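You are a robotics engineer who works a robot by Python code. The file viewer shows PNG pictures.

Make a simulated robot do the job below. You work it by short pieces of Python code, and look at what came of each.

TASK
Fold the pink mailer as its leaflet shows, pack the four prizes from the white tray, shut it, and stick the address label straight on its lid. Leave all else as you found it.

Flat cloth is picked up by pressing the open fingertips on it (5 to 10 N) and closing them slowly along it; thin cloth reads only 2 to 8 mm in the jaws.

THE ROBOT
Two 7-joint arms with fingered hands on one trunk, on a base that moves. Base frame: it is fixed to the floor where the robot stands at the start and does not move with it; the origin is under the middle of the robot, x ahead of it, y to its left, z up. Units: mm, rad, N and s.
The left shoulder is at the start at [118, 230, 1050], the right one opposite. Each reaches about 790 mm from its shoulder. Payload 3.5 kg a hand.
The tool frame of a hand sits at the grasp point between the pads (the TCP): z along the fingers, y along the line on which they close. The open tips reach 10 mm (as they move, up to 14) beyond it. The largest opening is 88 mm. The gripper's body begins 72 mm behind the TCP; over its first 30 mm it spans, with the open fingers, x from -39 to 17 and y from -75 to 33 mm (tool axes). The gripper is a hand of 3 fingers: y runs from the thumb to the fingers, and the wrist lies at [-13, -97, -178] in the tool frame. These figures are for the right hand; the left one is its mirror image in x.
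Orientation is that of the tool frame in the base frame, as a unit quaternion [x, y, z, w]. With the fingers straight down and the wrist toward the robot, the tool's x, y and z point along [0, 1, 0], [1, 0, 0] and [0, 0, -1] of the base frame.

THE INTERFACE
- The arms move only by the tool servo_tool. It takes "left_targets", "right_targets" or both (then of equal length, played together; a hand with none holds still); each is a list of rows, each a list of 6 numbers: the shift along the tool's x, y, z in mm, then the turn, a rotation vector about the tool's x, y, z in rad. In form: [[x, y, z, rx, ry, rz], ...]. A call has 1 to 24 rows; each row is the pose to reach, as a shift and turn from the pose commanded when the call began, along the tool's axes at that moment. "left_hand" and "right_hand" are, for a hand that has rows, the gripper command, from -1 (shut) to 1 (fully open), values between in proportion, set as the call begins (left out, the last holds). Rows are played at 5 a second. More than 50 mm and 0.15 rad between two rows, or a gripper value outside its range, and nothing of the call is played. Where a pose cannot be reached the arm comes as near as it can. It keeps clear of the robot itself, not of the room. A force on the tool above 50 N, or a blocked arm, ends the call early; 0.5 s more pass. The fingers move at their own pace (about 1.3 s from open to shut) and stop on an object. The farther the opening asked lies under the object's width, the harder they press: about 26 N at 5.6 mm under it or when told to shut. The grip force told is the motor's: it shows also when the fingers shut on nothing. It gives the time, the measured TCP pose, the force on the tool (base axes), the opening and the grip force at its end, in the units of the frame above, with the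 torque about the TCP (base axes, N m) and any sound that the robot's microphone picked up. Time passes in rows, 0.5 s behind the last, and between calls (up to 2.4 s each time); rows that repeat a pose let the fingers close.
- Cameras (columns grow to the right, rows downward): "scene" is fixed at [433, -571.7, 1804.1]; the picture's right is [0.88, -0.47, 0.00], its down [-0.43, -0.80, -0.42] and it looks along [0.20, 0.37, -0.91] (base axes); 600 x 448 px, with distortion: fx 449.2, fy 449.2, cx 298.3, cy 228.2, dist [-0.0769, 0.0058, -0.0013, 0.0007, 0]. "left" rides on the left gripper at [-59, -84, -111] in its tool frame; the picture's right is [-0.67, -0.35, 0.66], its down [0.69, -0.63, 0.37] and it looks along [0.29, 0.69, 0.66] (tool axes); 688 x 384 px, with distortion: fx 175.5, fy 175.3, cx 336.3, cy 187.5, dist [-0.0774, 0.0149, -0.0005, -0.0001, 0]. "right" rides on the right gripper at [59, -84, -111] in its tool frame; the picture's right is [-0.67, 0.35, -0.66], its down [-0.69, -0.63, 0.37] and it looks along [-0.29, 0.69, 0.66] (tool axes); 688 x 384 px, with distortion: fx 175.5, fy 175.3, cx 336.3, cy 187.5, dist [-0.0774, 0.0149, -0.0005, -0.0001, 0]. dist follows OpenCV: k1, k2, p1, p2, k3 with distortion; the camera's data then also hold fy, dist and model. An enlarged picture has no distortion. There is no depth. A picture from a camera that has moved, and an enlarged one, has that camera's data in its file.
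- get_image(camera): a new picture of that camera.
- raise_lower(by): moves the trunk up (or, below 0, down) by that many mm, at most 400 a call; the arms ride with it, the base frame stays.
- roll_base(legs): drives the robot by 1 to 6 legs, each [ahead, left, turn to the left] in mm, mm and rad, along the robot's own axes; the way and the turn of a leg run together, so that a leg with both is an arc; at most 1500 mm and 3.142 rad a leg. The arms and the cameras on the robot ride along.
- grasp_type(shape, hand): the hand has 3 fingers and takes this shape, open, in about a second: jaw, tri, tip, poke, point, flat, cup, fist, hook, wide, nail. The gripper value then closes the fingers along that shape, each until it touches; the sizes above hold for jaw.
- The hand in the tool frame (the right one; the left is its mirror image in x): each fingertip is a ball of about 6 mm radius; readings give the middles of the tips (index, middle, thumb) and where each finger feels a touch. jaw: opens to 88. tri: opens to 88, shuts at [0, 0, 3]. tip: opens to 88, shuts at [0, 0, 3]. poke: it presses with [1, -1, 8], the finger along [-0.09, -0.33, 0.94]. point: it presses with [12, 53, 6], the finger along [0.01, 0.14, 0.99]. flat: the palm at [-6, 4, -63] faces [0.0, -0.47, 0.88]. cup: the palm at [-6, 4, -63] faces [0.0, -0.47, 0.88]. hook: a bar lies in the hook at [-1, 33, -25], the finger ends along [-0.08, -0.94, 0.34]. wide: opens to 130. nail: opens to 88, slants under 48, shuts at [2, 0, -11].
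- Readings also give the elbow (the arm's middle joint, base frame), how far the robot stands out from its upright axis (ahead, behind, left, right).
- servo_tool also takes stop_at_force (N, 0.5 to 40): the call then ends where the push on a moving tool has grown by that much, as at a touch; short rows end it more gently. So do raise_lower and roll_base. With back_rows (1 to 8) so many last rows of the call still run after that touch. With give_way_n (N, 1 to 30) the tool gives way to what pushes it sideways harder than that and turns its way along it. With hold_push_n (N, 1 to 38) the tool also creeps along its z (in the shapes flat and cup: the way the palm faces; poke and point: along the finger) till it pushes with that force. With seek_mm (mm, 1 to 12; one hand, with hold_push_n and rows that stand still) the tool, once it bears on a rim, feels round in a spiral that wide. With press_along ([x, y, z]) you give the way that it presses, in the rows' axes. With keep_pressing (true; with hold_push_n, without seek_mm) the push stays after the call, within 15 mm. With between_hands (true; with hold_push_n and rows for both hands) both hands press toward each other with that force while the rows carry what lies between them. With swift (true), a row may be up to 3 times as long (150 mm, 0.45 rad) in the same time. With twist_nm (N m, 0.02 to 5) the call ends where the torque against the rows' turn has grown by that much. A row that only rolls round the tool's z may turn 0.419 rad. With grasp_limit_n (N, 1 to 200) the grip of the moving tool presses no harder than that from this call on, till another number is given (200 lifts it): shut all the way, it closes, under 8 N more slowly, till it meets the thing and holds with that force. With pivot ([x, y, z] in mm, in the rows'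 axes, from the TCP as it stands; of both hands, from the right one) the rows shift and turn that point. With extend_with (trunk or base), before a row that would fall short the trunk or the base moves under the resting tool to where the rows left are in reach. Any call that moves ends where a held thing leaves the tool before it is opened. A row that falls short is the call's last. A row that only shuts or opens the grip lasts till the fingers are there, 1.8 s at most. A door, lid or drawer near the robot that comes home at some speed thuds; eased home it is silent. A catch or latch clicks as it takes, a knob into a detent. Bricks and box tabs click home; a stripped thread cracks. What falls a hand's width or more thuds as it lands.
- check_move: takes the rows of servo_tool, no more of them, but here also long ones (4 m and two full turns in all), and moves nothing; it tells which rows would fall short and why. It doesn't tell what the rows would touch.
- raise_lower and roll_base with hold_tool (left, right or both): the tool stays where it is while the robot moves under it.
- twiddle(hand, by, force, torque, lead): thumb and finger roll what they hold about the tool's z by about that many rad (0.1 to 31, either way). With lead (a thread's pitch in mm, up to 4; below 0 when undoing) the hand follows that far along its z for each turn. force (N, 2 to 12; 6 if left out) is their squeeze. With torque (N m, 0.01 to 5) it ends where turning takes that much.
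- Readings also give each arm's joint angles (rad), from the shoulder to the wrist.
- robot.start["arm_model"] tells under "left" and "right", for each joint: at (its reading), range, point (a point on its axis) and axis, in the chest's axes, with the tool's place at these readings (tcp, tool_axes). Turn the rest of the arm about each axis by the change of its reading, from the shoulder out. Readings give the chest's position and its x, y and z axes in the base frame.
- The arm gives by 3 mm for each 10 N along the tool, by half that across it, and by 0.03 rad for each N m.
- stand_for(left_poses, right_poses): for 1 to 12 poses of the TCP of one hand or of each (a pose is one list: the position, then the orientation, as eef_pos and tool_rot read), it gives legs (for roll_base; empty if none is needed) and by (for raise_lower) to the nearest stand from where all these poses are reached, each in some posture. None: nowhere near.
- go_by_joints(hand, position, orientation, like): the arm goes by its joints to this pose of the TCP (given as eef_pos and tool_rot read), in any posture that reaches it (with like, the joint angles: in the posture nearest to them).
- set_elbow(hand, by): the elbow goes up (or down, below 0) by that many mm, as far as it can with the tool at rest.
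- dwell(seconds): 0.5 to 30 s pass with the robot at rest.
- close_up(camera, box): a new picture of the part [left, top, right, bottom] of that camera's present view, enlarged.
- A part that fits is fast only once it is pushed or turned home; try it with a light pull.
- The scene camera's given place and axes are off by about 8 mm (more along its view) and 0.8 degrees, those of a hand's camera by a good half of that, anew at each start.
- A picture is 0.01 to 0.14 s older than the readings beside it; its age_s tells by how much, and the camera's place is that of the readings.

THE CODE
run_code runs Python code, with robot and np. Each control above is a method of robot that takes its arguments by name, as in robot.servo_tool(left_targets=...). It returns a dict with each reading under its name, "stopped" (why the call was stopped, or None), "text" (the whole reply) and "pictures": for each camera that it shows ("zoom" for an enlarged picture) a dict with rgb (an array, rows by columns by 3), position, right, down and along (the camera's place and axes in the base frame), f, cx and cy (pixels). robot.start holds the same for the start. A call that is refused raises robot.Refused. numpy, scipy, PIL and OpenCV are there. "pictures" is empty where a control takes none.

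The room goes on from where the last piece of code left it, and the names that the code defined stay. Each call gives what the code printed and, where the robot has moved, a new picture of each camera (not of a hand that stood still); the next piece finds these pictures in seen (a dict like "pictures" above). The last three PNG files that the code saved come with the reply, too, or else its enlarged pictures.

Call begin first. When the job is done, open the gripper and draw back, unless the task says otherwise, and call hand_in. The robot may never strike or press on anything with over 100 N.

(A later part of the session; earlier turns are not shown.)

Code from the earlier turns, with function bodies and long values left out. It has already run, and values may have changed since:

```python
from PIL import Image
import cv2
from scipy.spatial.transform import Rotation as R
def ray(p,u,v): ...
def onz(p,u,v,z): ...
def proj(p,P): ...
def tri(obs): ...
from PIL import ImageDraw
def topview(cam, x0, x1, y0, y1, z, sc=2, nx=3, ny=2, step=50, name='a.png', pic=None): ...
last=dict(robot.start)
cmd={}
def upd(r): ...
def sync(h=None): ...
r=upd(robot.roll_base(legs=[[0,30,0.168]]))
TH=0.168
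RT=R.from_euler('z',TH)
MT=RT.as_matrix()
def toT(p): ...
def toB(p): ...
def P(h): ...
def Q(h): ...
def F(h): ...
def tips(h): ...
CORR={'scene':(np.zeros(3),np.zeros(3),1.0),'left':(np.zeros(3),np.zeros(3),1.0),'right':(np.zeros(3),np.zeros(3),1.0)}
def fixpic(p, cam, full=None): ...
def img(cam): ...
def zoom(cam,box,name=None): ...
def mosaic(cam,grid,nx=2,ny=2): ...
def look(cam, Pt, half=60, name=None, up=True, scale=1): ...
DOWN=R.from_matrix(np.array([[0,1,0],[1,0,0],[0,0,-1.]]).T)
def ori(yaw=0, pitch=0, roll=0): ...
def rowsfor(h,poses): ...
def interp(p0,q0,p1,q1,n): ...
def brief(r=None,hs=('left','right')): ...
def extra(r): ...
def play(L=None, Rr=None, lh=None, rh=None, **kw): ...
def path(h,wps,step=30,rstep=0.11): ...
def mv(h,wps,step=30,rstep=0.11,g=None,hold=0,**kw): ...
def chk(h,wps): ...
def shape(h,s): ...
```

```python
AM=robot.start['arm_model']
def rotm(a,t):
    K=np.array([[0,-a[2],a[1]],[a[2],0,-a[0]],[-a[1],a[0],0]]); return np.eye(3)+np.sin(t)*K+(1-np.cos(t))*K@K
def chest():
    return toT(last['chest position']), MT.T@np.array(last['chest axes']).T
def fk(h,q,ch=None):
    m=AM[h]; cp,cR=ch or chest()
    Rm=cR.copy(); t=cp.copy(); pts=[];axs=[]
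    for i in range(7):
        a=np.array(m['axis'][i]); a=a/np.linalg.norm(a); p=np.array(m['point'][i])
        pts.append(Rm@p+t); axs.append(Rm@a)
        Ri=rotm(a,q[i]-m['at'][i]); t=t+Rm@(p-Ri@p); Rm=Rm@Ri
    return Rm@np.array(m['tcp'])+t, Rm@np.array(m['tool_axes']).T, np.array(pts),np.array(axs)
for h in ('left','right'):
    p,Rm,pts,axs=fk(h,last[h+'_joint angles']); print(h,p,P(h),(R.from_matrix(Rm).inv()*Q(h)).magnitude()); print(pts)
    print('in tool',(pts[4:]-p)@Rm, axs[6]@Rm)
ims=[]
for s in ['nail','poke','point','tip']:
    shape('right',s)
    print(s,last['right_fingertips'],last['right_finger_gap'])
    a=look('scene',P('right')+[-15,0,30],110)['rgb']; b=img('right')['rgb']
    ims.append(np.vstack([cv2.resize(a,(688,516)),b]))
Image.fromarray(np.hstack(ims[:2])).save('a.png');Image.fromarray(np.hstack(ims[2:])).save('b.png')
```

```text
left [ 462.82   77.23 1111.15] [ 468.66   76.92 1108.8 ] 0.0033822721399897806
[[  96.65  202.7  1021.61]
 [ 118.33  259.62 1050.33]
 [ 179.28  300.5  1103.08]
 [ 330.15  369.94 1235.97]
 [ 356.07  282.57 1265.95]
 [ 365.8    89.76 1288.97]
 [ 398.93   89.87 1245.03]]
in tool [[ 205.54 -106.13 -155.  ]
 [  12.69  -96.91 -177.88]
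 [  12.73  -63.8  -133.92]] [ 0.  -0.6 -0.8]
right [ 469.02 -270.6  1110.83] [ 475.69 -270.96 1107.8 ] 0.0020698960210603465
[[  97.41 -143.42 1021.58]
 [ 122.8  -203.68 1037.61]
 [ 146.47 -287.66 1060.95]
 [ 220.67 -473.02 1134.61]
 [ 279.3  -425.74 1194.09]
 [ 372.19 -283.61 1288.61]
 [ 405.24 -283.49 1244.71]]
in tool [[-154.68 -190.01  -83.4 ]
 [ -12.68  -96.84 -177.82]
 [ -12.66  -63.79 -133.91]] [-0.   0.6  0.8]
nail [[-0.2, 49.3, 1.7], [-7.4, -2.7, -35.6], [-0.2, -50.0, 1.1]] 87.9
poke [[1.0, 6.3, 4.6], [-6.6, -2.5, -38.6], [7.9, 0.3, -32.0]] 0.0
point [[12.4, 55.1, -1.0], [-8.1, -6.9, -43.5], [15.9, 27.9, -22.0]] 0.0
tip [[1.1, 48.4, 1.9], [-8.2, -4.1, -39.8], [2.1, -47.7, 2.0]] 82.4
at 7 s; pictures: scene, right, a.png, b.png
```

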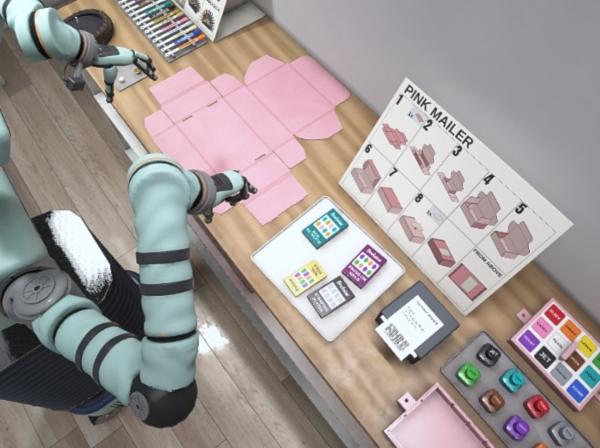

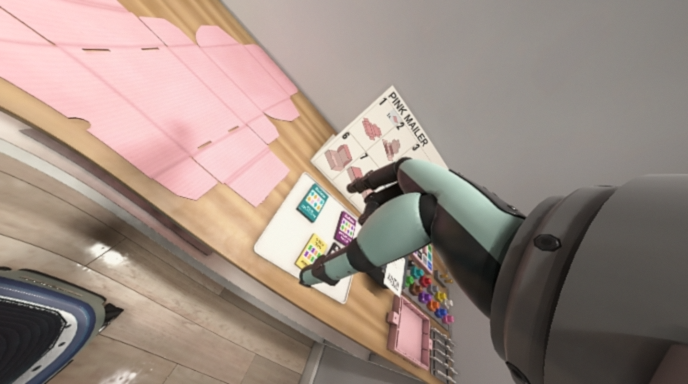

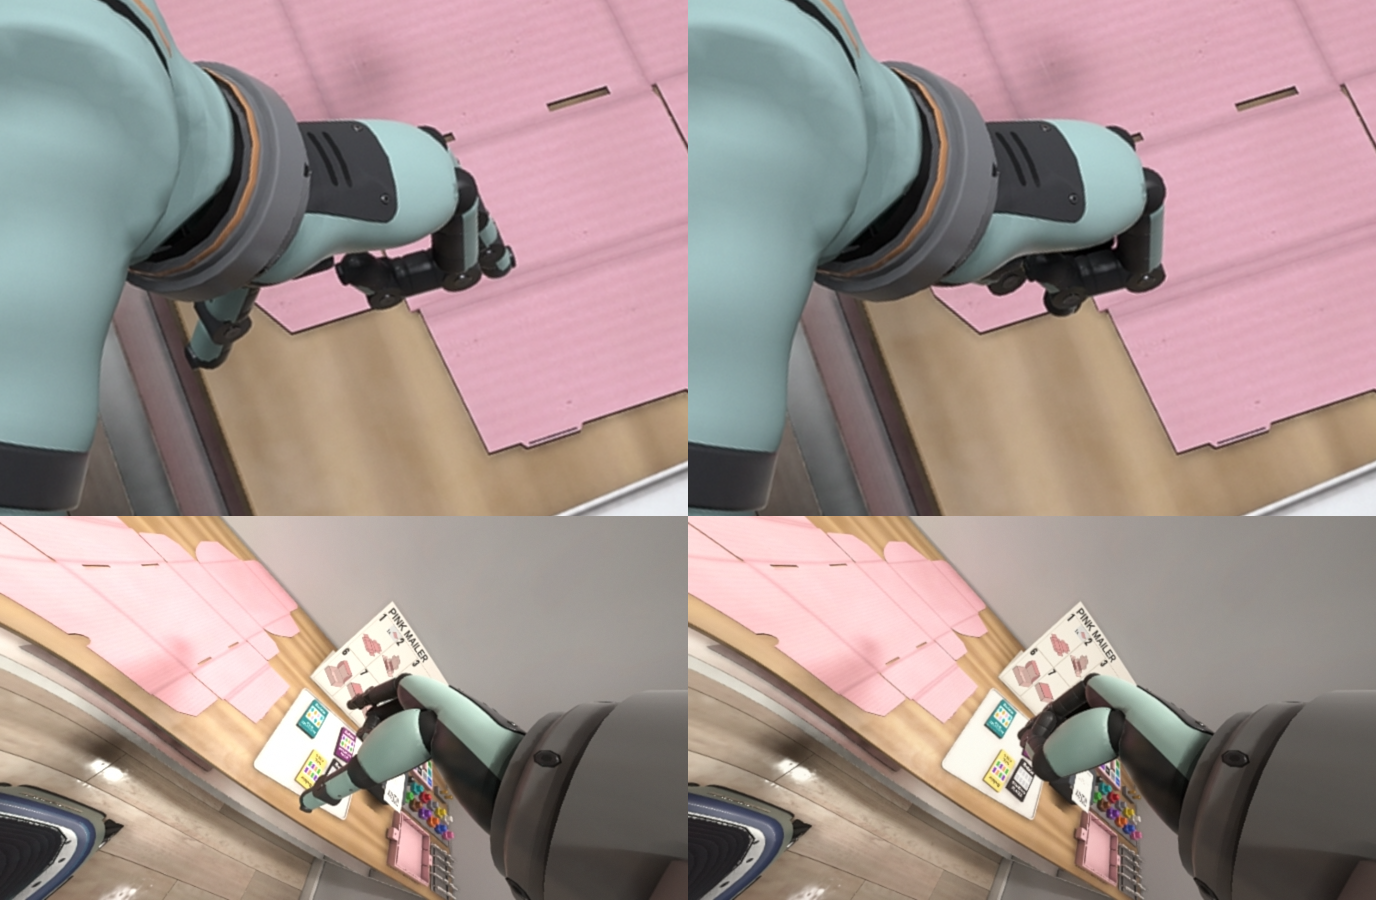

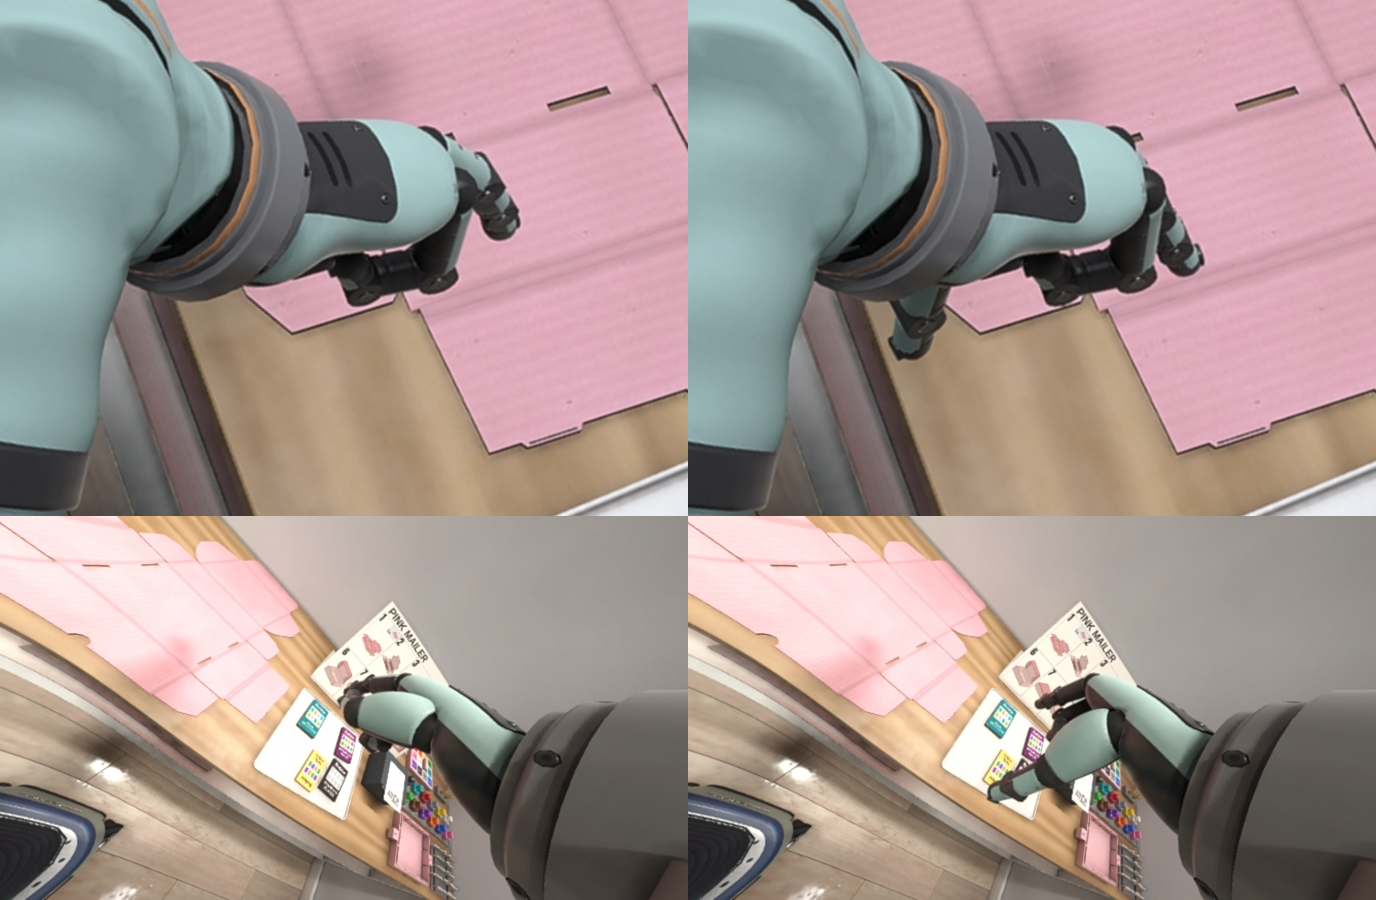

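```python
from scipy.optimize import least_squares
def ik(h,p,q,q0=None,ch=None,w=0.02):
    m=AM[h]; rg=np.array(m['range']); q0=np.array(q0 if q0 is not None else last[h+'_joint angles'],float)
    q0=np.clip(q0,rg[:,0]+.02,rg[:,1]-.02); Rt=q.as_matrix(); p=np.asarray(p,float); ch=ch or chest()
    def f(x):
        pp,Rm,_,_=fk(h,x,ch)
        return np.r_[(pp-p)/100,R.from_matrix(Rm@Rt.T).as_rotvec()*2,w*(x-q0)]
    s=least_squares(f,q0,bounds=(rg[:,0]+.01,rg[:,1]-.01),max_nfev=60)
    return s.x,np.linalg.norm(s.fun[:6])
def ikall(h,p,q,n=14,ch=None,seed=0):
    rg=np.array(AM[h]['range']); rs=np.random.RandomState(seed); out=[]
    for i in range(n):
        q0=np.r_[np.array([1.2,0.9,-0.6,1.5])+rs.randn(4)*0.3,rs.uniform(-2.5,2.5,3)]
        x,e=ik(h,p,q,q0,ch,w=0.005)
        if e<0.02:
            mg=np.min(np.minimum(x-rg[:,0],rg[:,1]-x)); out.append((mg,x,fk(h,x,ch)[2][3]))
    out.sort(key=lambda a:-a[0]); return out
r=upd(robot.raise_lower(by=100)); print(r['text']); sync()
for h,sg in (('right',-1),('left',1)):
    for yaw in (0,45,90):
        o=ikall(h,[600,30+sg*80,870],ori(-sg*yaw))
        print(h,yaw)
        for a in o[:5]: print('   ',round(a[0],2),a[1],a[2].round())
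```

```text
clock: 8.5
left_eef_pos: [452.8, 154.4, 1206.2]
left_tool_rot: [0.643, 0.765, -0.001, 0.0]
left_contact_force: [0.7, 0.1, 0.0]
left_moment: [0.04, 0.01, -0.01]
left_finger_gap: 87.7
left_grip_force: 0.0
left_shape: jaw
left_fingertips: [[-4.8, 48.8, 2.3], [8.7, 50.0, 3.0], [0.6, -49.9, 1.1]]
left_joint angles: [2.4, 0.97, -1.531, 1.824, 2.197, -1.709, 1.89]
left_elbow: [211.7, 398.9, 1366.5]
right_eef_pos: [515.5, -187.9, 1204.4]
right_tool_rot: [0.644, 0.765, -0.002, -0.001]
right_contact_force: [-0.7, 0.3, 0.1]
right_moment: [-0.01, 0.0, -0.02]
right_finger_gap: 82.2
right_grip_force: 0.1
right_shape: tip
right_fingertips: [[-0.1, 49.9, 2.4], [-8.1, -3.0, -39.3], [1.1, -50.0, 0.8]]
right_joint angles: [1.702, 1.585, -0.85, 1.915, -2.162, 1.913, -2.979]
right_elbow: [272.0, -422.7, 1253.7]
trunk travel left (down, up): [-219.0, 235.0]
robot x, y, heading: [-7.7, 31.4, 0.168]
stands out: [533.0, 251.0, 391.0, 562.0]
chest position: [16.2, 32.3, 1140.5]
chest axes: [[0.9741, 0.1674, -0.1522], [-0.1692, 0.9856, 0.0009], [0.1502, 0.0249, 0.9883]]
right 0
    0.96 [ 1.14  0.58 -0.91  1.55  1.06 -1.66  1.56] [ 337. -296. 1019.]
    0.96 [ 1.18  0.61 -0.97  1.55  1.09 -1.62  1.58] [ 342. -300. 1031.]
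    0.96 [ 1.42  0.71 -1.34  1.56  1.19 -1.4   1.72] [ 360. -306. 1100.]
    0.87 [ 1.03  0.47 -0.72  1.54  0.97 -1.76  1.46] [ 324. -278.  985.]
    0.86 [ 1.02  0.46 -0.7   1.54  0.96 -1.77  1.44] [ 322. -275.  980.]
right 45
    1.08 [ 1.16  0.7  -0.92  1.44  1.45 -1.17  0.41] [ 334. -327. 1039.]
    1.07 [ 1.42  0.82 -1.36  1.45  1.58 -0.84  0.43] [ 350. -334. 1110.]
    0.99 [ 1.05  0.59 -0.7   1.43  1.38 -1.34  0.38] [ 323. -310. 1003.]
    0.94 [ 1.01  0.54 -0.61  1.43  1.35 -1.41  0.36] [ 319. -301.  990.]
    0.88 [ 0.97  0.48 -0.51  1.43  1.31 -1.49  0.34] [ 314. -288.  974.]
right 90
    0.87 [ 1.2   0.48 -0.64  0.96  1.99 -1.65 -0.59] [ 351. -265. 1031.]
    0.86 [ 1.19  0.46 -0.59  0.96  1.96 -1.68 -0.58] [ 350. -262. 1026.]
    0.85 [ 1.23  0.52 -0.75  0.96 -2.01  1.57  1.59] [ 354. -272. 1041.]
    0.84 [ 1.18  0.44 -0.56  0.96  1.93 -1.7  -0.57] [ 349. -259. 1023.]
    0.84 [ 1.22  0.5  -0.7   0.96  2.02 -1.61 -0.61] [ 353. -269. 1036.]
left 0
    0.97 [ 1.14  0.57 -0.91  1.54  1.06 -1.66  1.55] [ 337.  355. 1019.]
    0.97 [ 1.18  0.6  -0.97  1.55  1.09 -1.62  1.58] [ 341.  360. 1031.]
    0.96 [ 1.42  0.71 -1.34  1.55  1.19 -1.39  1.72] [ 359.  366. 1100.]
    0.87 [ 1.04  0.47 -0.72  1.54  0.97 -1.76  1.46] [323. 338. 985.]
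    0.85 [ 1.02  0.45 -0.7   1.54  0.96 -1.77  1.44] [321. 335. 980.]
left 45
    1.08 [ 1.16  0.69 -0.92  1.43  1.45 -1.17  0.41] [ 333.  387. 1039.]
    1.07 [ 1.42  0.81 -1.36  1.44  1.58 -0.84  0.43] [ 350.  393. 1110.]
    0.99 [ 1.06  0.59 -0.7   1.43  1.38 -1.34  0.38] [ 323.  371. 1004.]
    0.94 [ 1.02  0.54 -0.62  1.42  1.35 -1.41  0.36] [319. 361. 990.]
    0.87 [ 0.98  0.47 -0.51  1.42  1.31 -1.49  0.34] [313. 348. 975.]
left 90
    0.86 [ 1.2   0.46 -0.62  0.95  1.97 -1.67 -0.59] [ 350.  322. 1029.]
    0.85 [ 1.24  0.51 -0.75  0.96 -2.01  1.57  1.59] [ 354.  331. 1042.]
    0.84 [ 1.22  0.49 -0.7   0.95  2.02 -1.61 -0.61] [ 352.  328. 1037.]
    0.83 [ 1.18  0.43 -0.55  0.95  1.93 -1.71 -0.58] [ 349.  318. 1023.]
    0.83 [ 1.18  0.43 -0.55  0.95  1.93 -1.71 -0.58] [ 349.  318. 1023.]
at 8 s; pictures: scene, right, left
```

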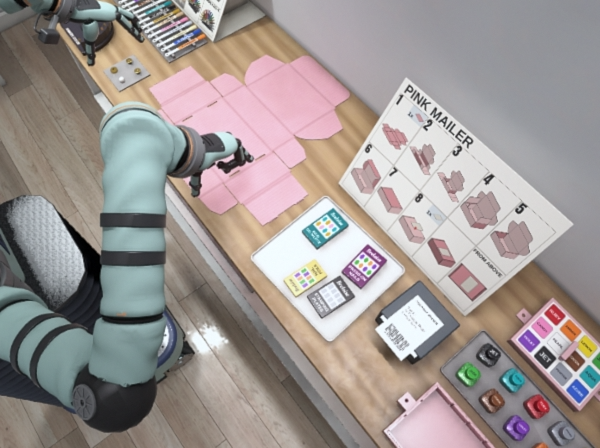

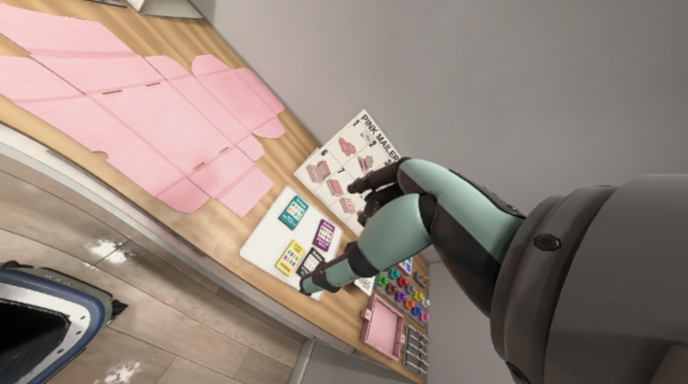

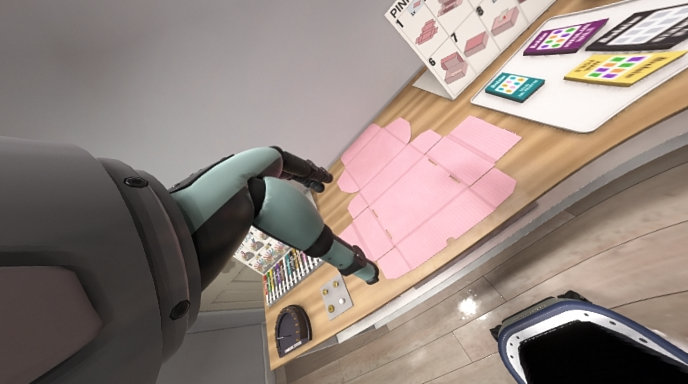

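```python
def gbj(h,p,q,like=None):
    a=dict(hand=h,position=list(map(float,toB(p))),orientation=list(map(float,(RT*q).as_quat())))
    if like is not None: a['like']=list(map(float,like))
    r=upd(robot.go_by_joints(**a)); extra(r); sync(h); return r
mv('left',[([520,230,1150],ori(-20))])
x,e=ik('right',[520,-190,1150],ori(20),last['left_joint angles']); print(x,e)
gbj('right',[520,-190,1150],ori(20),x)
brief()
```

```text
>> left joints allow a turn about the tool's z of: [1.222, -1.92]
[ 1.93  1.45 -1.34  1.87  2.06 -1.38  0.97] 3.75455382267235e-05
left P [ 517.1  229.9 1152.1] F [-0.3  0.5 -0.9] gap 87.7 gf 0.0 err [-0.8  0.3 -0.2] j [ 1.99  1.41 -1.37  1.9   2.05 -1.39  1.04]
right P [ 519.1 -190.2 1149.6] F [0.1 0.3 0.6] gap 82.3 gf 0.2 err [0. 0. 0.] j [ 1.92  1.45 -1.32  1.89  2.06 -1.4   0.98]
at 15 s; pictures: scene, right, left
```

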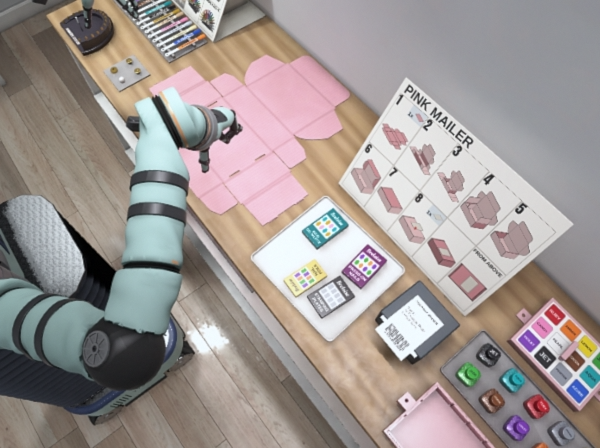

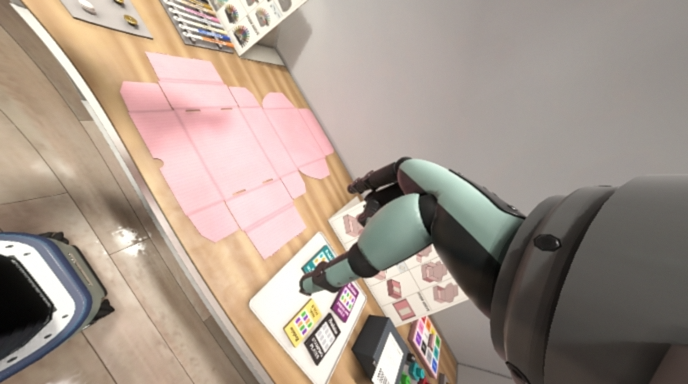

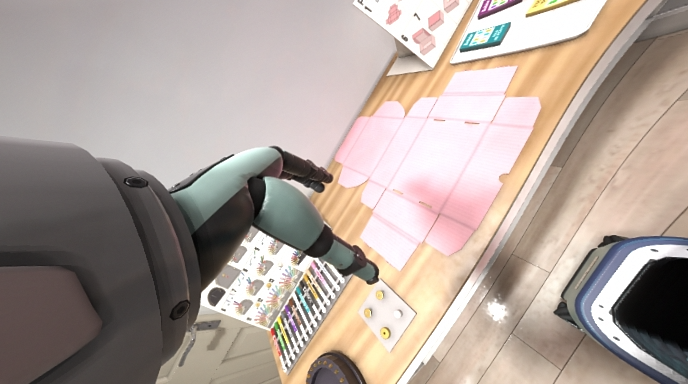

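```python
def extra(r):
    std=('clock','left_','right_','trunk travel','robot x','stands out','chest ','left joints allow','right joints allow')
    out=[l for l in r['text'].split('\n') if l.strip() and (not l.startswith(std) or 'touch' in l or 'feel' in l)]
    if out: print('  >>',' | '.join(out))
def dwell(s=0.5):
    r=upd(robot.dwell(seconds=s)); extra(r); return r
shape('right','poke')
mv('right',[([607,0,900],ori(30))])
brief(hs=['right'])
r=mv('right',[[607,0,855]],step=3,stop_at_force=3)
print(r['text'])
dwell(1); brief(hs=['right']); print(tips('right'))
```

```text
right P [608.9   0.7 901. ] F [ 0.4 -0.1 -0.4] gap 0.2 gf 0.1 err [0. 0. 0.] j [ 1.56  0.7  -1.42  1.46  1.39 -1.01  1.03]
  >> right_touch: [[5.0, 3.8, 9.4], -, -] | stopped in row 16 (right hand): the force on the tool changed by as much as was asked; the commanded pose now lies on the row's line, as far along as the tool got
STOPPED stopped in row 16 (right hand): the force on the tool changed by as much as was asked; the commanded pose now lies on the row's line, as far along as the tool got
clock: 23.3
left_eef_pos: [470.4, 313.4, 1151.4]
left_tool_rot: [0.768, 0.641, 0.001, -0.001]
left_contact_force: [-0.1, 0.0, -0.7]
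left_moment: [0.03, -0.02, -0.04]
left_finger_gap: 87.7
left_grip_force: 0.0
left_shape: jaw
left_fingertips: [[-4.8, 48.8, 2.3], [8.7, 50.0, 3.0], [0.6, -49.9, 1.1]]
left_joint angles: [1.99, 1.412, -1.374, 1.904, 2.047, -1.391, 1.045]
left_elbow: [152.8, 522.3, 1283.3]
right_eef_pos: [598.7, 102.5, 862.3]
right_tool_rot: [0.429, 0.903, 0.0, -0.001]
right_contact_force: [0.5, -0.2, 1.1]
right_moment: [0.02, 0.0, 0.02]
right_finger_gap: 0.2
right_grip_force: 0.1
right_shape: poke
right_fingertips: [[2.2, 0.6, 3.2], [-7.0, -2.6, -39.1], [4.8, -2.2, -34.5]]
right_touch: [[5.0, 3.8, 9.4], -, -]
right_joint angles: [1.503, 0.668, -1.454, 1.422, 1.304, -0.934, 1.035]
right_elbow: [411.1, -220.4, 1114.9]
right joints allow a turn about the tool's z of: [1.745, -1.222]
trunk travel left (down, up): [-218.0, 236.0]
robot x, y, heading: [-7.7, 31.4, 0.168]
stands out: [645.0, 251.0, 529.0, 388.0]
chest position: [15.4, 33.9, 1141.4]
chest axes: [[0.9742, 0.1671, -0.1515], [-0.1692, 0.9856, -0.0007], [0.1492, 0.0263, 0.9885]]
stopped in row 16 (right hand): the force on the tool changed by as much as was asked; the commanded pose now lies on the row's line, as far along as the tool got
right P [607.4   0.8 862.2] F [-0.1  0.  -0.1] gap 0.2 gf 0.1 err [-0.  -0.1 -0.1] j [ 1.5   0.67 -1.45  1.42  1.3  -0.93  1.03]
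[[606.68   3.32 860.  ]
 [608.65  -6.57 901.29]
 [603.17   3.9  896.71]]
at 24 s; pictures: scene, right
```

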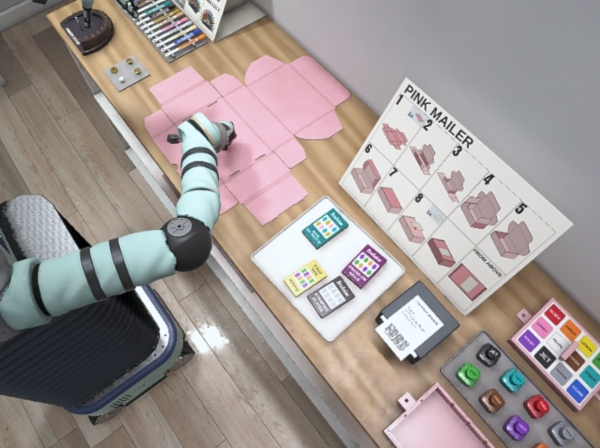

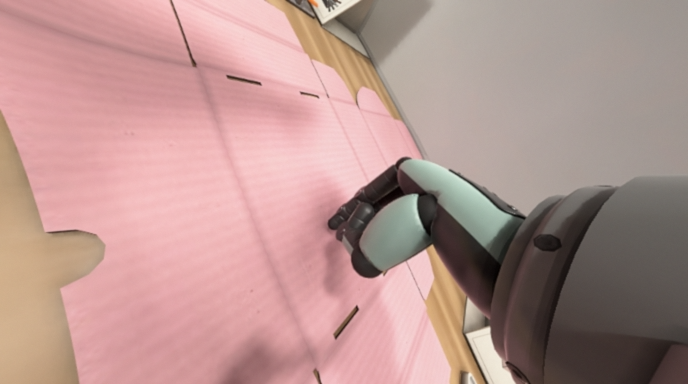

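```python
mv('right',[[607,0,960],([480,-330,1050],ori(30))])
ZT=853
ref=topview('scene',440,990,-260,330,ZT,sc=2.5,nx=3,ny=3,name='a.png')
```

```text
at 28 s; pictures: scene, right, a.png
```

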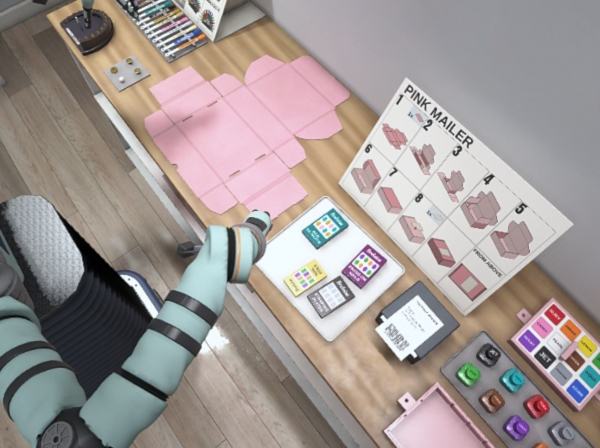

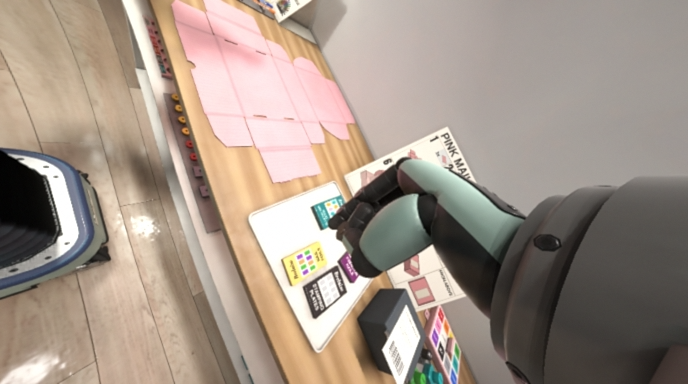

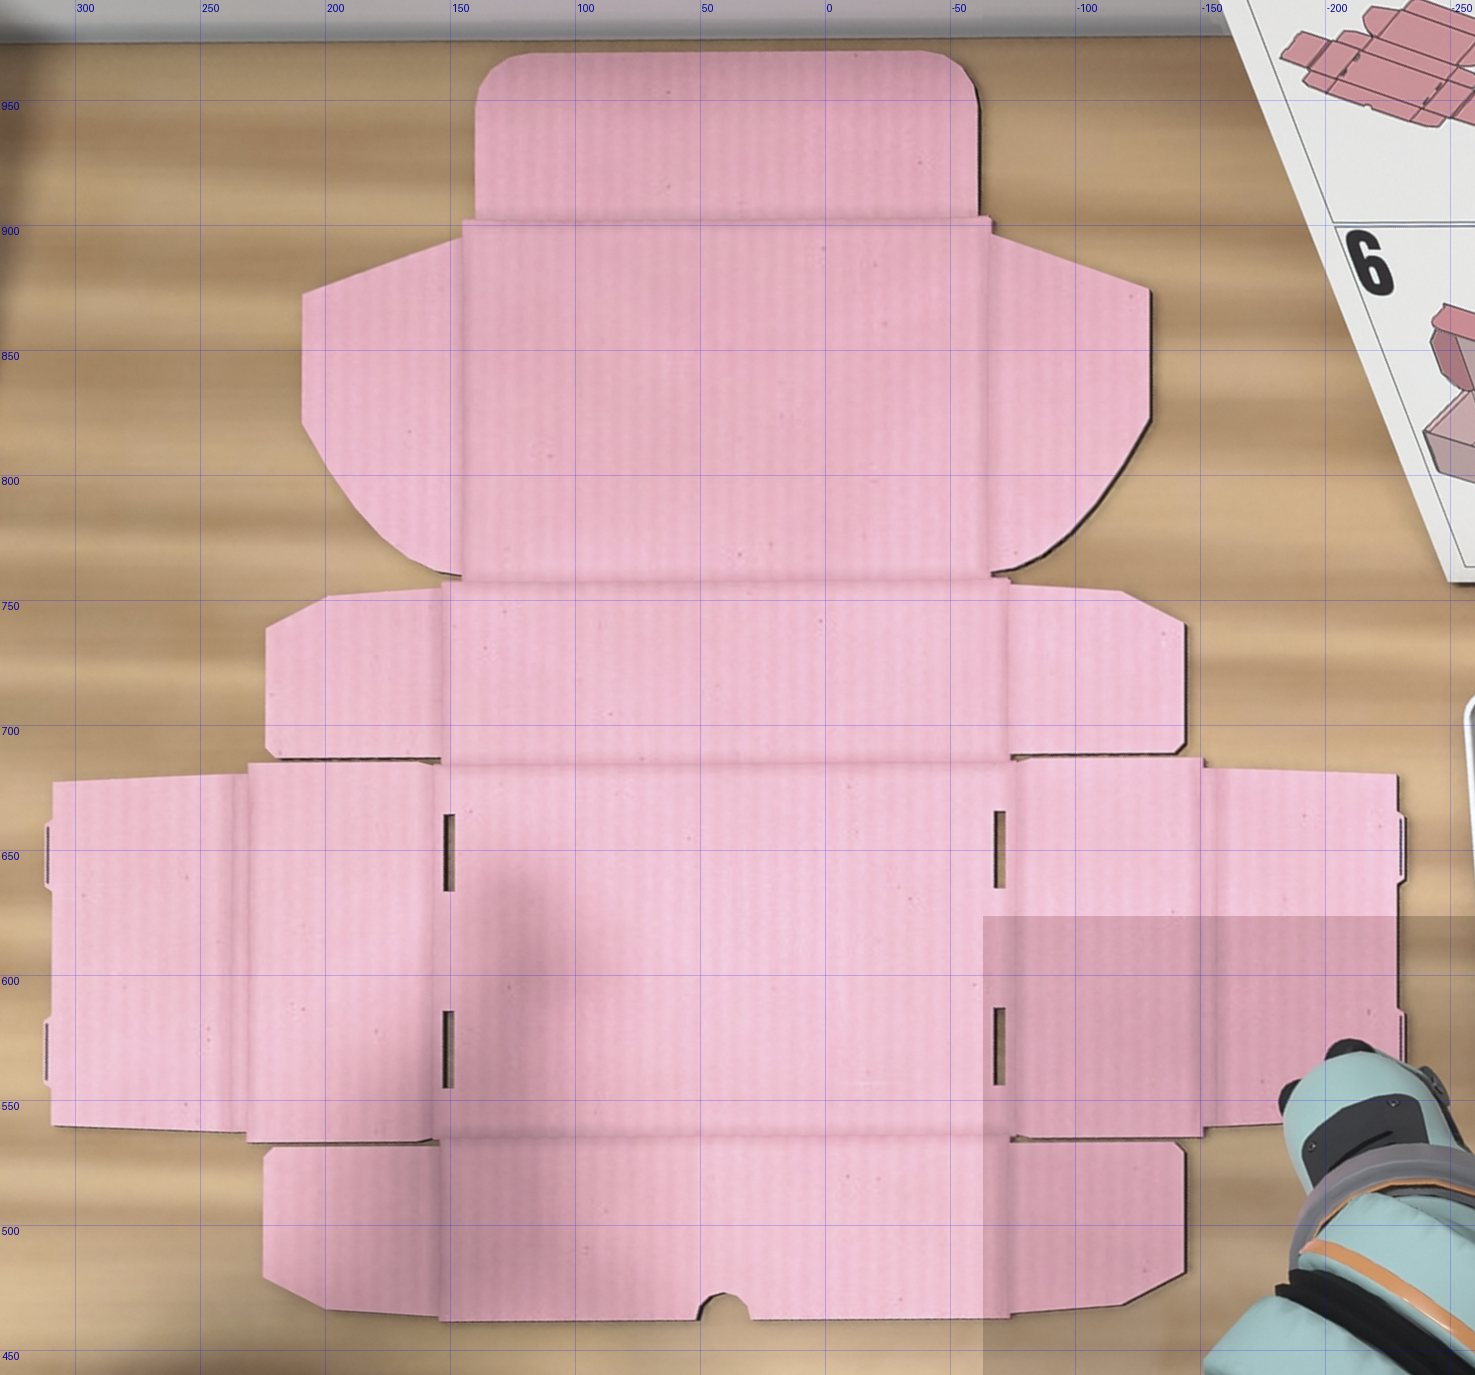

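```python
def pink(m):
    m=m.astype(np.float32); R_,G,B=m[...,0],m[...,1],m[...,2]
    return np.clip(((B-G)/(B+G+1)+0.045)/0.04,0,1)*np.clip((R_-120)/40,0,1)*np.clip((R_-G-10)/10,0,1)
X0,X1,Y0,Y1,SC=440,990,-260,330,2.5
feat_px=[(449,852),(448,1049),(1000,849),(999,1046),(725,1305),(53,783),(52,1125),(1397,775),(265,628),(1185,623),(303,294),(1150,290),(263,1277),(1185,1272),(490,68),(965,68),(455,578),(998,575),(248,765),(1203,760)]
def px2w(u,v): return np.array([X1-(v+.5)/SC,Y1-(u+.5)/SC,ZT])
refm=pink(ref)
views=[]
def grab(cam):
    m=topview(cam,X0,X1,Y0,Y1,ZT,sc=SC,nx=3,ny=3,name='t.png',step=0); p=img(cam); mk=pink(m); obs={}
    for i,(u,v) in enumerate(feat_px):
        a=48 if i<4 else 36; s=40
        if min(u,v)-a<0 or u+a>refm.shape[1] or v+a>refm.shape[0]: continue
        t=refm[v-a:v+a,u-a:u+a]
        big=np.pad(mk,100)[100+v-a-s:100+v+a+s,100+u-a-s:100+u+a+s]
        if big.std()<0.02: continue
        c=cv2.matchTemplate(big,t,cv2.TM_CCOEFF_NORMED); _,mx,_,loc=cv2.minMaxLoc(c)
        if mx>(0.8 if i<4 else 0.95) and 0<loc[0]<2*s and 0<loc[1]<2*s:
            obs[i]=px2w(u+loc[0]-s,v+loc[1]-s)
    views.append((cam,p['raw'],{i:ray(p,*proj(p,w))[1] for i,w in obs.items()},obs))
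    print(cam,len(obs),np.mean([obs[i]-px2w(*feat_px[i]) for i in obs],0) if obs else None)
    return m
views.append(('scene',img('scene')['raw'],{i:ray(img('scene'),*proj(img('scene'),px2w(*f)))[1] for i,f in enumerate(feat_px)},None))
m=grab('right'); m2=grab('left')
Image.fromarray(np.hstack([m,m2])).resize((1475,687)).save('a.png')
for p_,q_ in (([600,-150,1000],ori(0,-10)),([640,-100,980],ori(50,-20)),([650,-60,1020],ori(-10,-25))):
    mv('right',[(p_,q_)],hold=2); grab('right')
mv('right',[([480,-330,1050],ori(30))])
for p_,q_ in (([600,230,1000],ori(0,-10)),([640,180,980],ori(-50,-20)),([650,140,1020],ori(10,-25))):
    mv('left',[(p_,q_)],hold=2); m=grab('left')
Image.fromarray(m).save('b.png')
import os; os.remove('t.png')
```

```text
right 2 [-9.2 -5.8  0. ]
left 1 [ -2.4 -14.    0. ]
right 11 [11.64 -1.89  0.  ]
right 3 [8.53 1.33 0.  ]
right 15 [13.07 -3.01  0.  ]
left 1 [-15.2   4.    0. ]
left 14 [12.29 -4.17  0.  ]
left 1 [-3.2  2.   0. ]
at 49 s; pictures: scene, right, left, a.png, b.png
```

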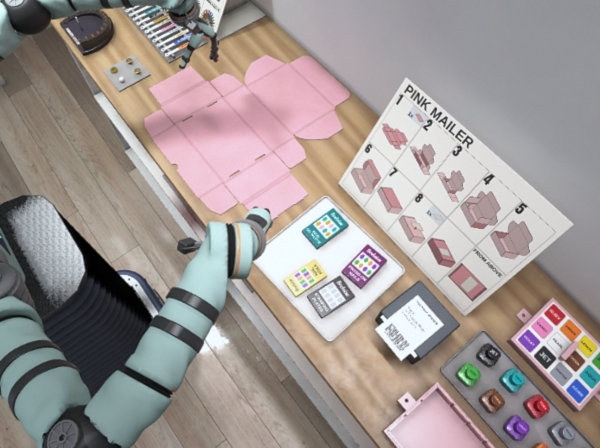

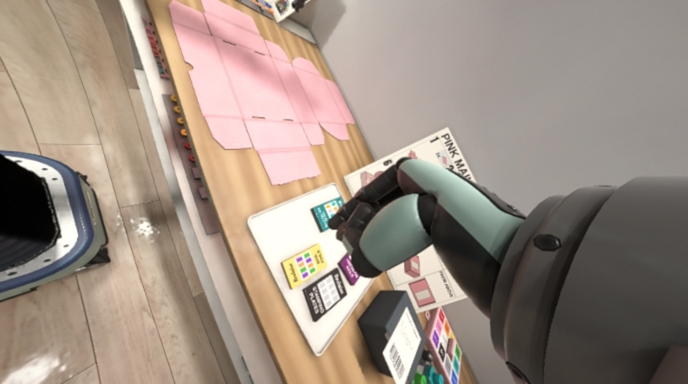

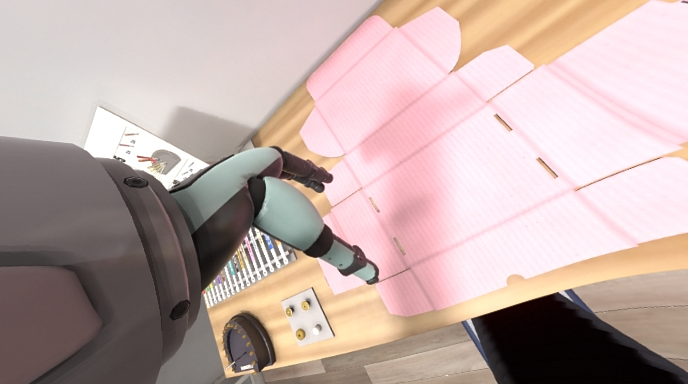

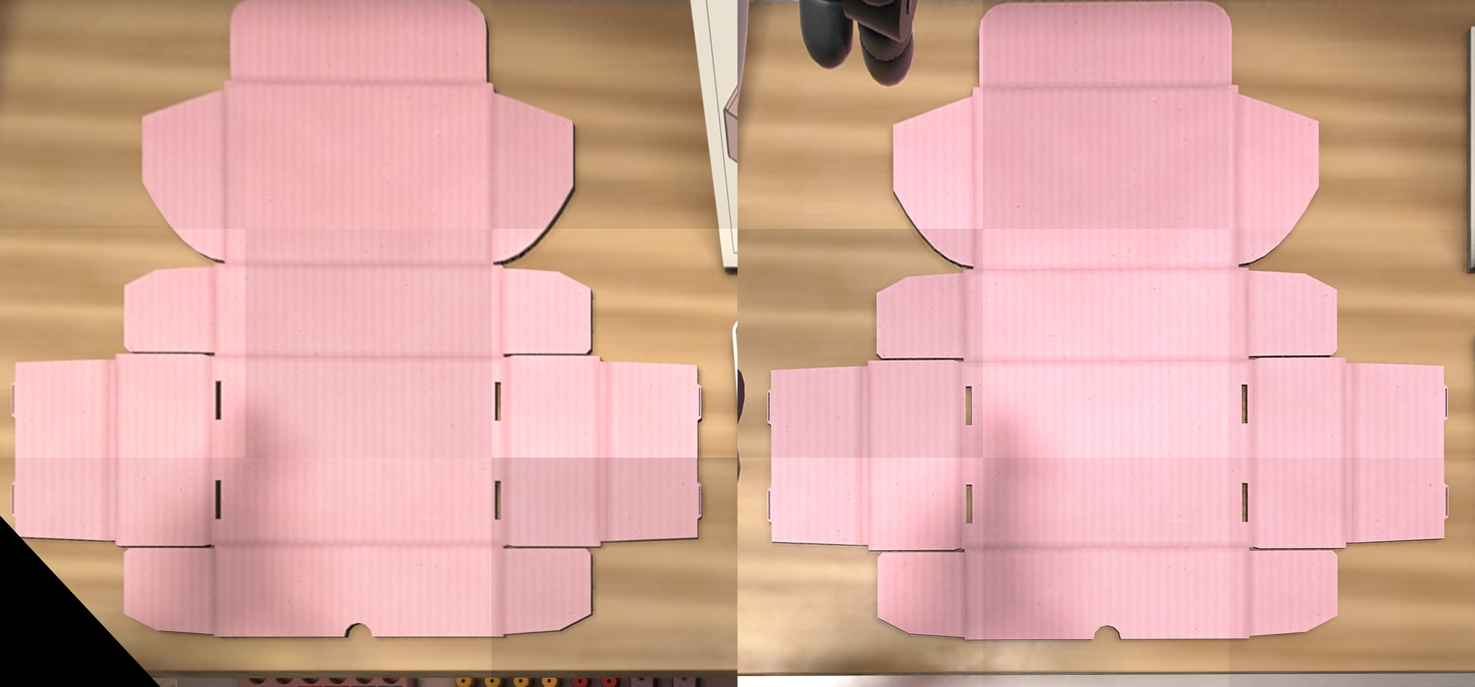

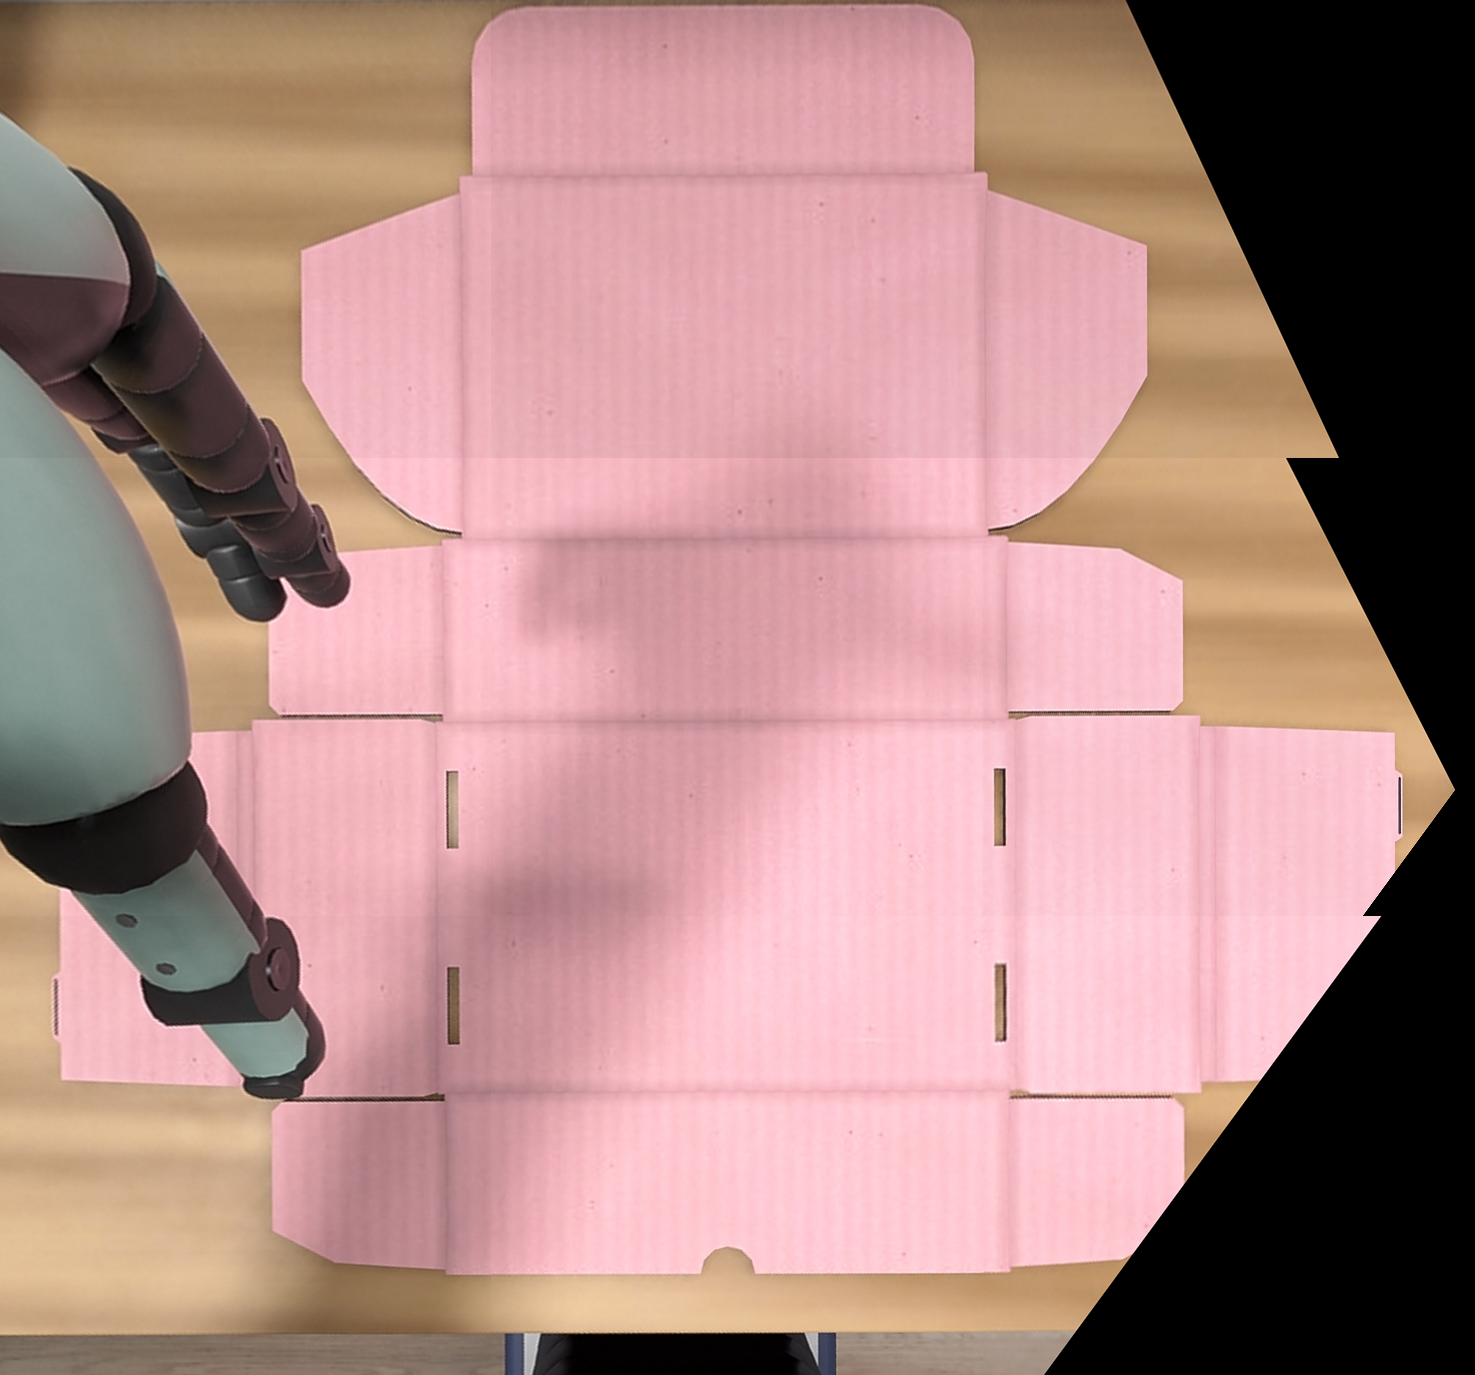

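```python
views=[views[0]]
def grab(cam):
    m=topview(cam,X0,X1,Y0,Y1,ZT,sc=SC,nx=3,ny=3,name='t.png',step=0); p=img(cam); mk=pink(m); obs={}
    for i,(u,v) in enumerate(feat_px):
        a=48 if i<4 else 36; s=40; du,dv=3,-38
        if min(u,v)-a<0 or u+a>refm.shape[1] or v+a>refm.shape[0]: continue
        t=refm[v-a:v+a,u-a:u+a]
        big=np.pad(mk,150)[150+dv+v-a-s:150+dv+v+a+s,150+du+u-a-s:150+du+u+a+s]
        if big.std()<0.02: continue
        c=cv2.matchTemplate(big,t,cv2.TM_CCOEFF_NORMED); _,mx,_,loc=cv2.minMaxLoc(c)
        if mx>(0.8 if i<4 else 0.95) and 0<loc[0]<2*s and 0<loc[1]<2*s:
            obs[i]=px2w(u+du+loc[0]-s,v+dv+loc[1]-s)
    views.append((cam,p['raw'],{i:ray(p,*proj(p,w))[1] for i,w in obs.items()},obs))
    print(cam,len(obs),np.mean([obs[i]-px2w(*feat_px[i]) for i in obs],0) if obs else None)
    return m
grab('left'); grab('right')
for p_,q_ in (([640,180,980],ori(-50,-20)),([600,230,1000],ori(0,-10)),([720,100,960],ori(-80,-10)),([520,260,1100],ori(-20))):
    mv('left',[(p_,q_)],hold=2); m=grab('left')
for p_,q_ in (([600,-150,1000],ori(0,-10)),([640,-100,980],ori(50,-20)),([720,-40,960],ori(80,-10)),([650,-60,1020],ori(-10,-25))):
    mv('right',[(p_,q_)],hold=2); grab('right')
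mv('right',[([480,-330,1050],ori(30))])
os.remove('t.png')
cams=['scene','left','right']; NF=len(feat_px)
def res(x,detail=False):
    out=[];Pf=x[18:].reshape(NF,3); det=[]
    for cam,raw,ds,_ in views:
        k=cams.index(cam); dt=x[6*k:6*k+3]; dr=x[6*k+3:6*k+6]
        C=np.stack([raw['right'],raw['down'],raw['along']],1); Rc=C@R.from_rotvec(dr).as_matrix()@np.linalg.inv(C)
        o=toT(raw['position']+C@dt); e=[]
        for i,d in ds.items():
            d=toT(Rc@toB(d)); e.append(np.cross(Pf[i]-o,d)/0.5)
        out+=e; det.append((cam,np.round(np.sqrt(np.mean(np.square(e))*3)*.5,2)))
    if detail: return det
    pr=[x[0:3]/8,x[3:6]/0.014,x[6:9]/4,x[9:12]/0.008,x[12:15]/4,x[15:18]/0.008,(Pf[:4,2]-ZT)/0.3,(Pf[4:,2]-ZT)/4]
    return np.concatenate(out+pr)
x0=np.r_[np.zeros(18),np.array([px2w(*f) for f in feat_px]).ravel()]
s=least_squares(res,x0,loss='soft_l1',x_scale=np.r_[[1,1,1,.002,.002,.002]*3,np.ones(NF*3)])
print(s.x[:18].reshape(3,6)*[1,1,1,57.3,57.3,57.3]); print(res(s.x,True)); print(s.x[18:].reshape(-1,3))
```

```text
left 18 [17.04 -0.93  0.  ]
right 20 [17.56  1.42  0.  ]
left 14 [13.63 -3.83  0.  ]
left 16 [18.72 -3.58  0.  ]
  >> left hand out of reach, approached as far as the arm can: row 10 (row 10: the arm is stretched; short by 5.0 mm and 0.035 rad)
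left 16 [12.85 -2.93  0.  ]
left 20 [16.66 -3.34  0.  ]
right 16 [13.15  0.15  0.  ]
right 14 [17.2   0.69  0.  ]
  >> right hand out of reach, approached as far as the arm can: row 3 (row 3: the arm is stretched; short by 11.0 mm and 0.052 rad)
right 16 [16.55 -0.33  0.  ]
right 17 [14.21 -3.44  0.  ]
[[ 3.04 -2.86 13.24  0.33  0.29  0.  ]
 [ 0.09  3.41  1.13 -0.12  0.1   0.13]
 [-2.97 -3.74  2.11 -0.15 -0.09 -0.17]]
[('scene', np.float64(0.2)), ('left', np.float64(8.33)), ('right', np.float64(0.51)), ('left', np.float64(0.39)), ('left', np.float64(1.41)), ('left', np.float64(2.22)), ('left', np.float64(0.51)), ('right', np.float64(3.11)), ('right', np.float64(0.72)), ('right', np.float64(0.62)), ('right', np.float64(3.89))]
[[ 662.55  150.38  852.92]
 [ 584.34  150.3   852.99]
 [ 663.21  -68.68  852.46]
 [ 584.84  -68.58  852.61]
 [ 482.38   39.87  852.67]
 [ 690.04  307.09  852.98]
 [ 554.38  307.41  852.59]
 [ 692.57 -226.24  851.54]
 [ 751.88  223.76  852.53]
 [ 753.38 -141.87  851.63]
 [ 885.64  209.86  851.81]
 [ 886.5  -127.46  851.23]
 [ 493.88  223.    853.2 ]
 [ 494.68 -142.74  852.7 ]
 [ 975.95  136.13  851.56]
 [ 975.72  -53.36  851.38]
 [ 772.21  148.94  851.77]
 [ 773.06  -67.1   851.  ]
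 [ 697.42  230.34  852.37]
 [ 698.65 -148.81  851.29]]
at 72 s; pictures: scene, right, left, 344_zoom.png, 345_zoom.png, 346_zoom.png
```

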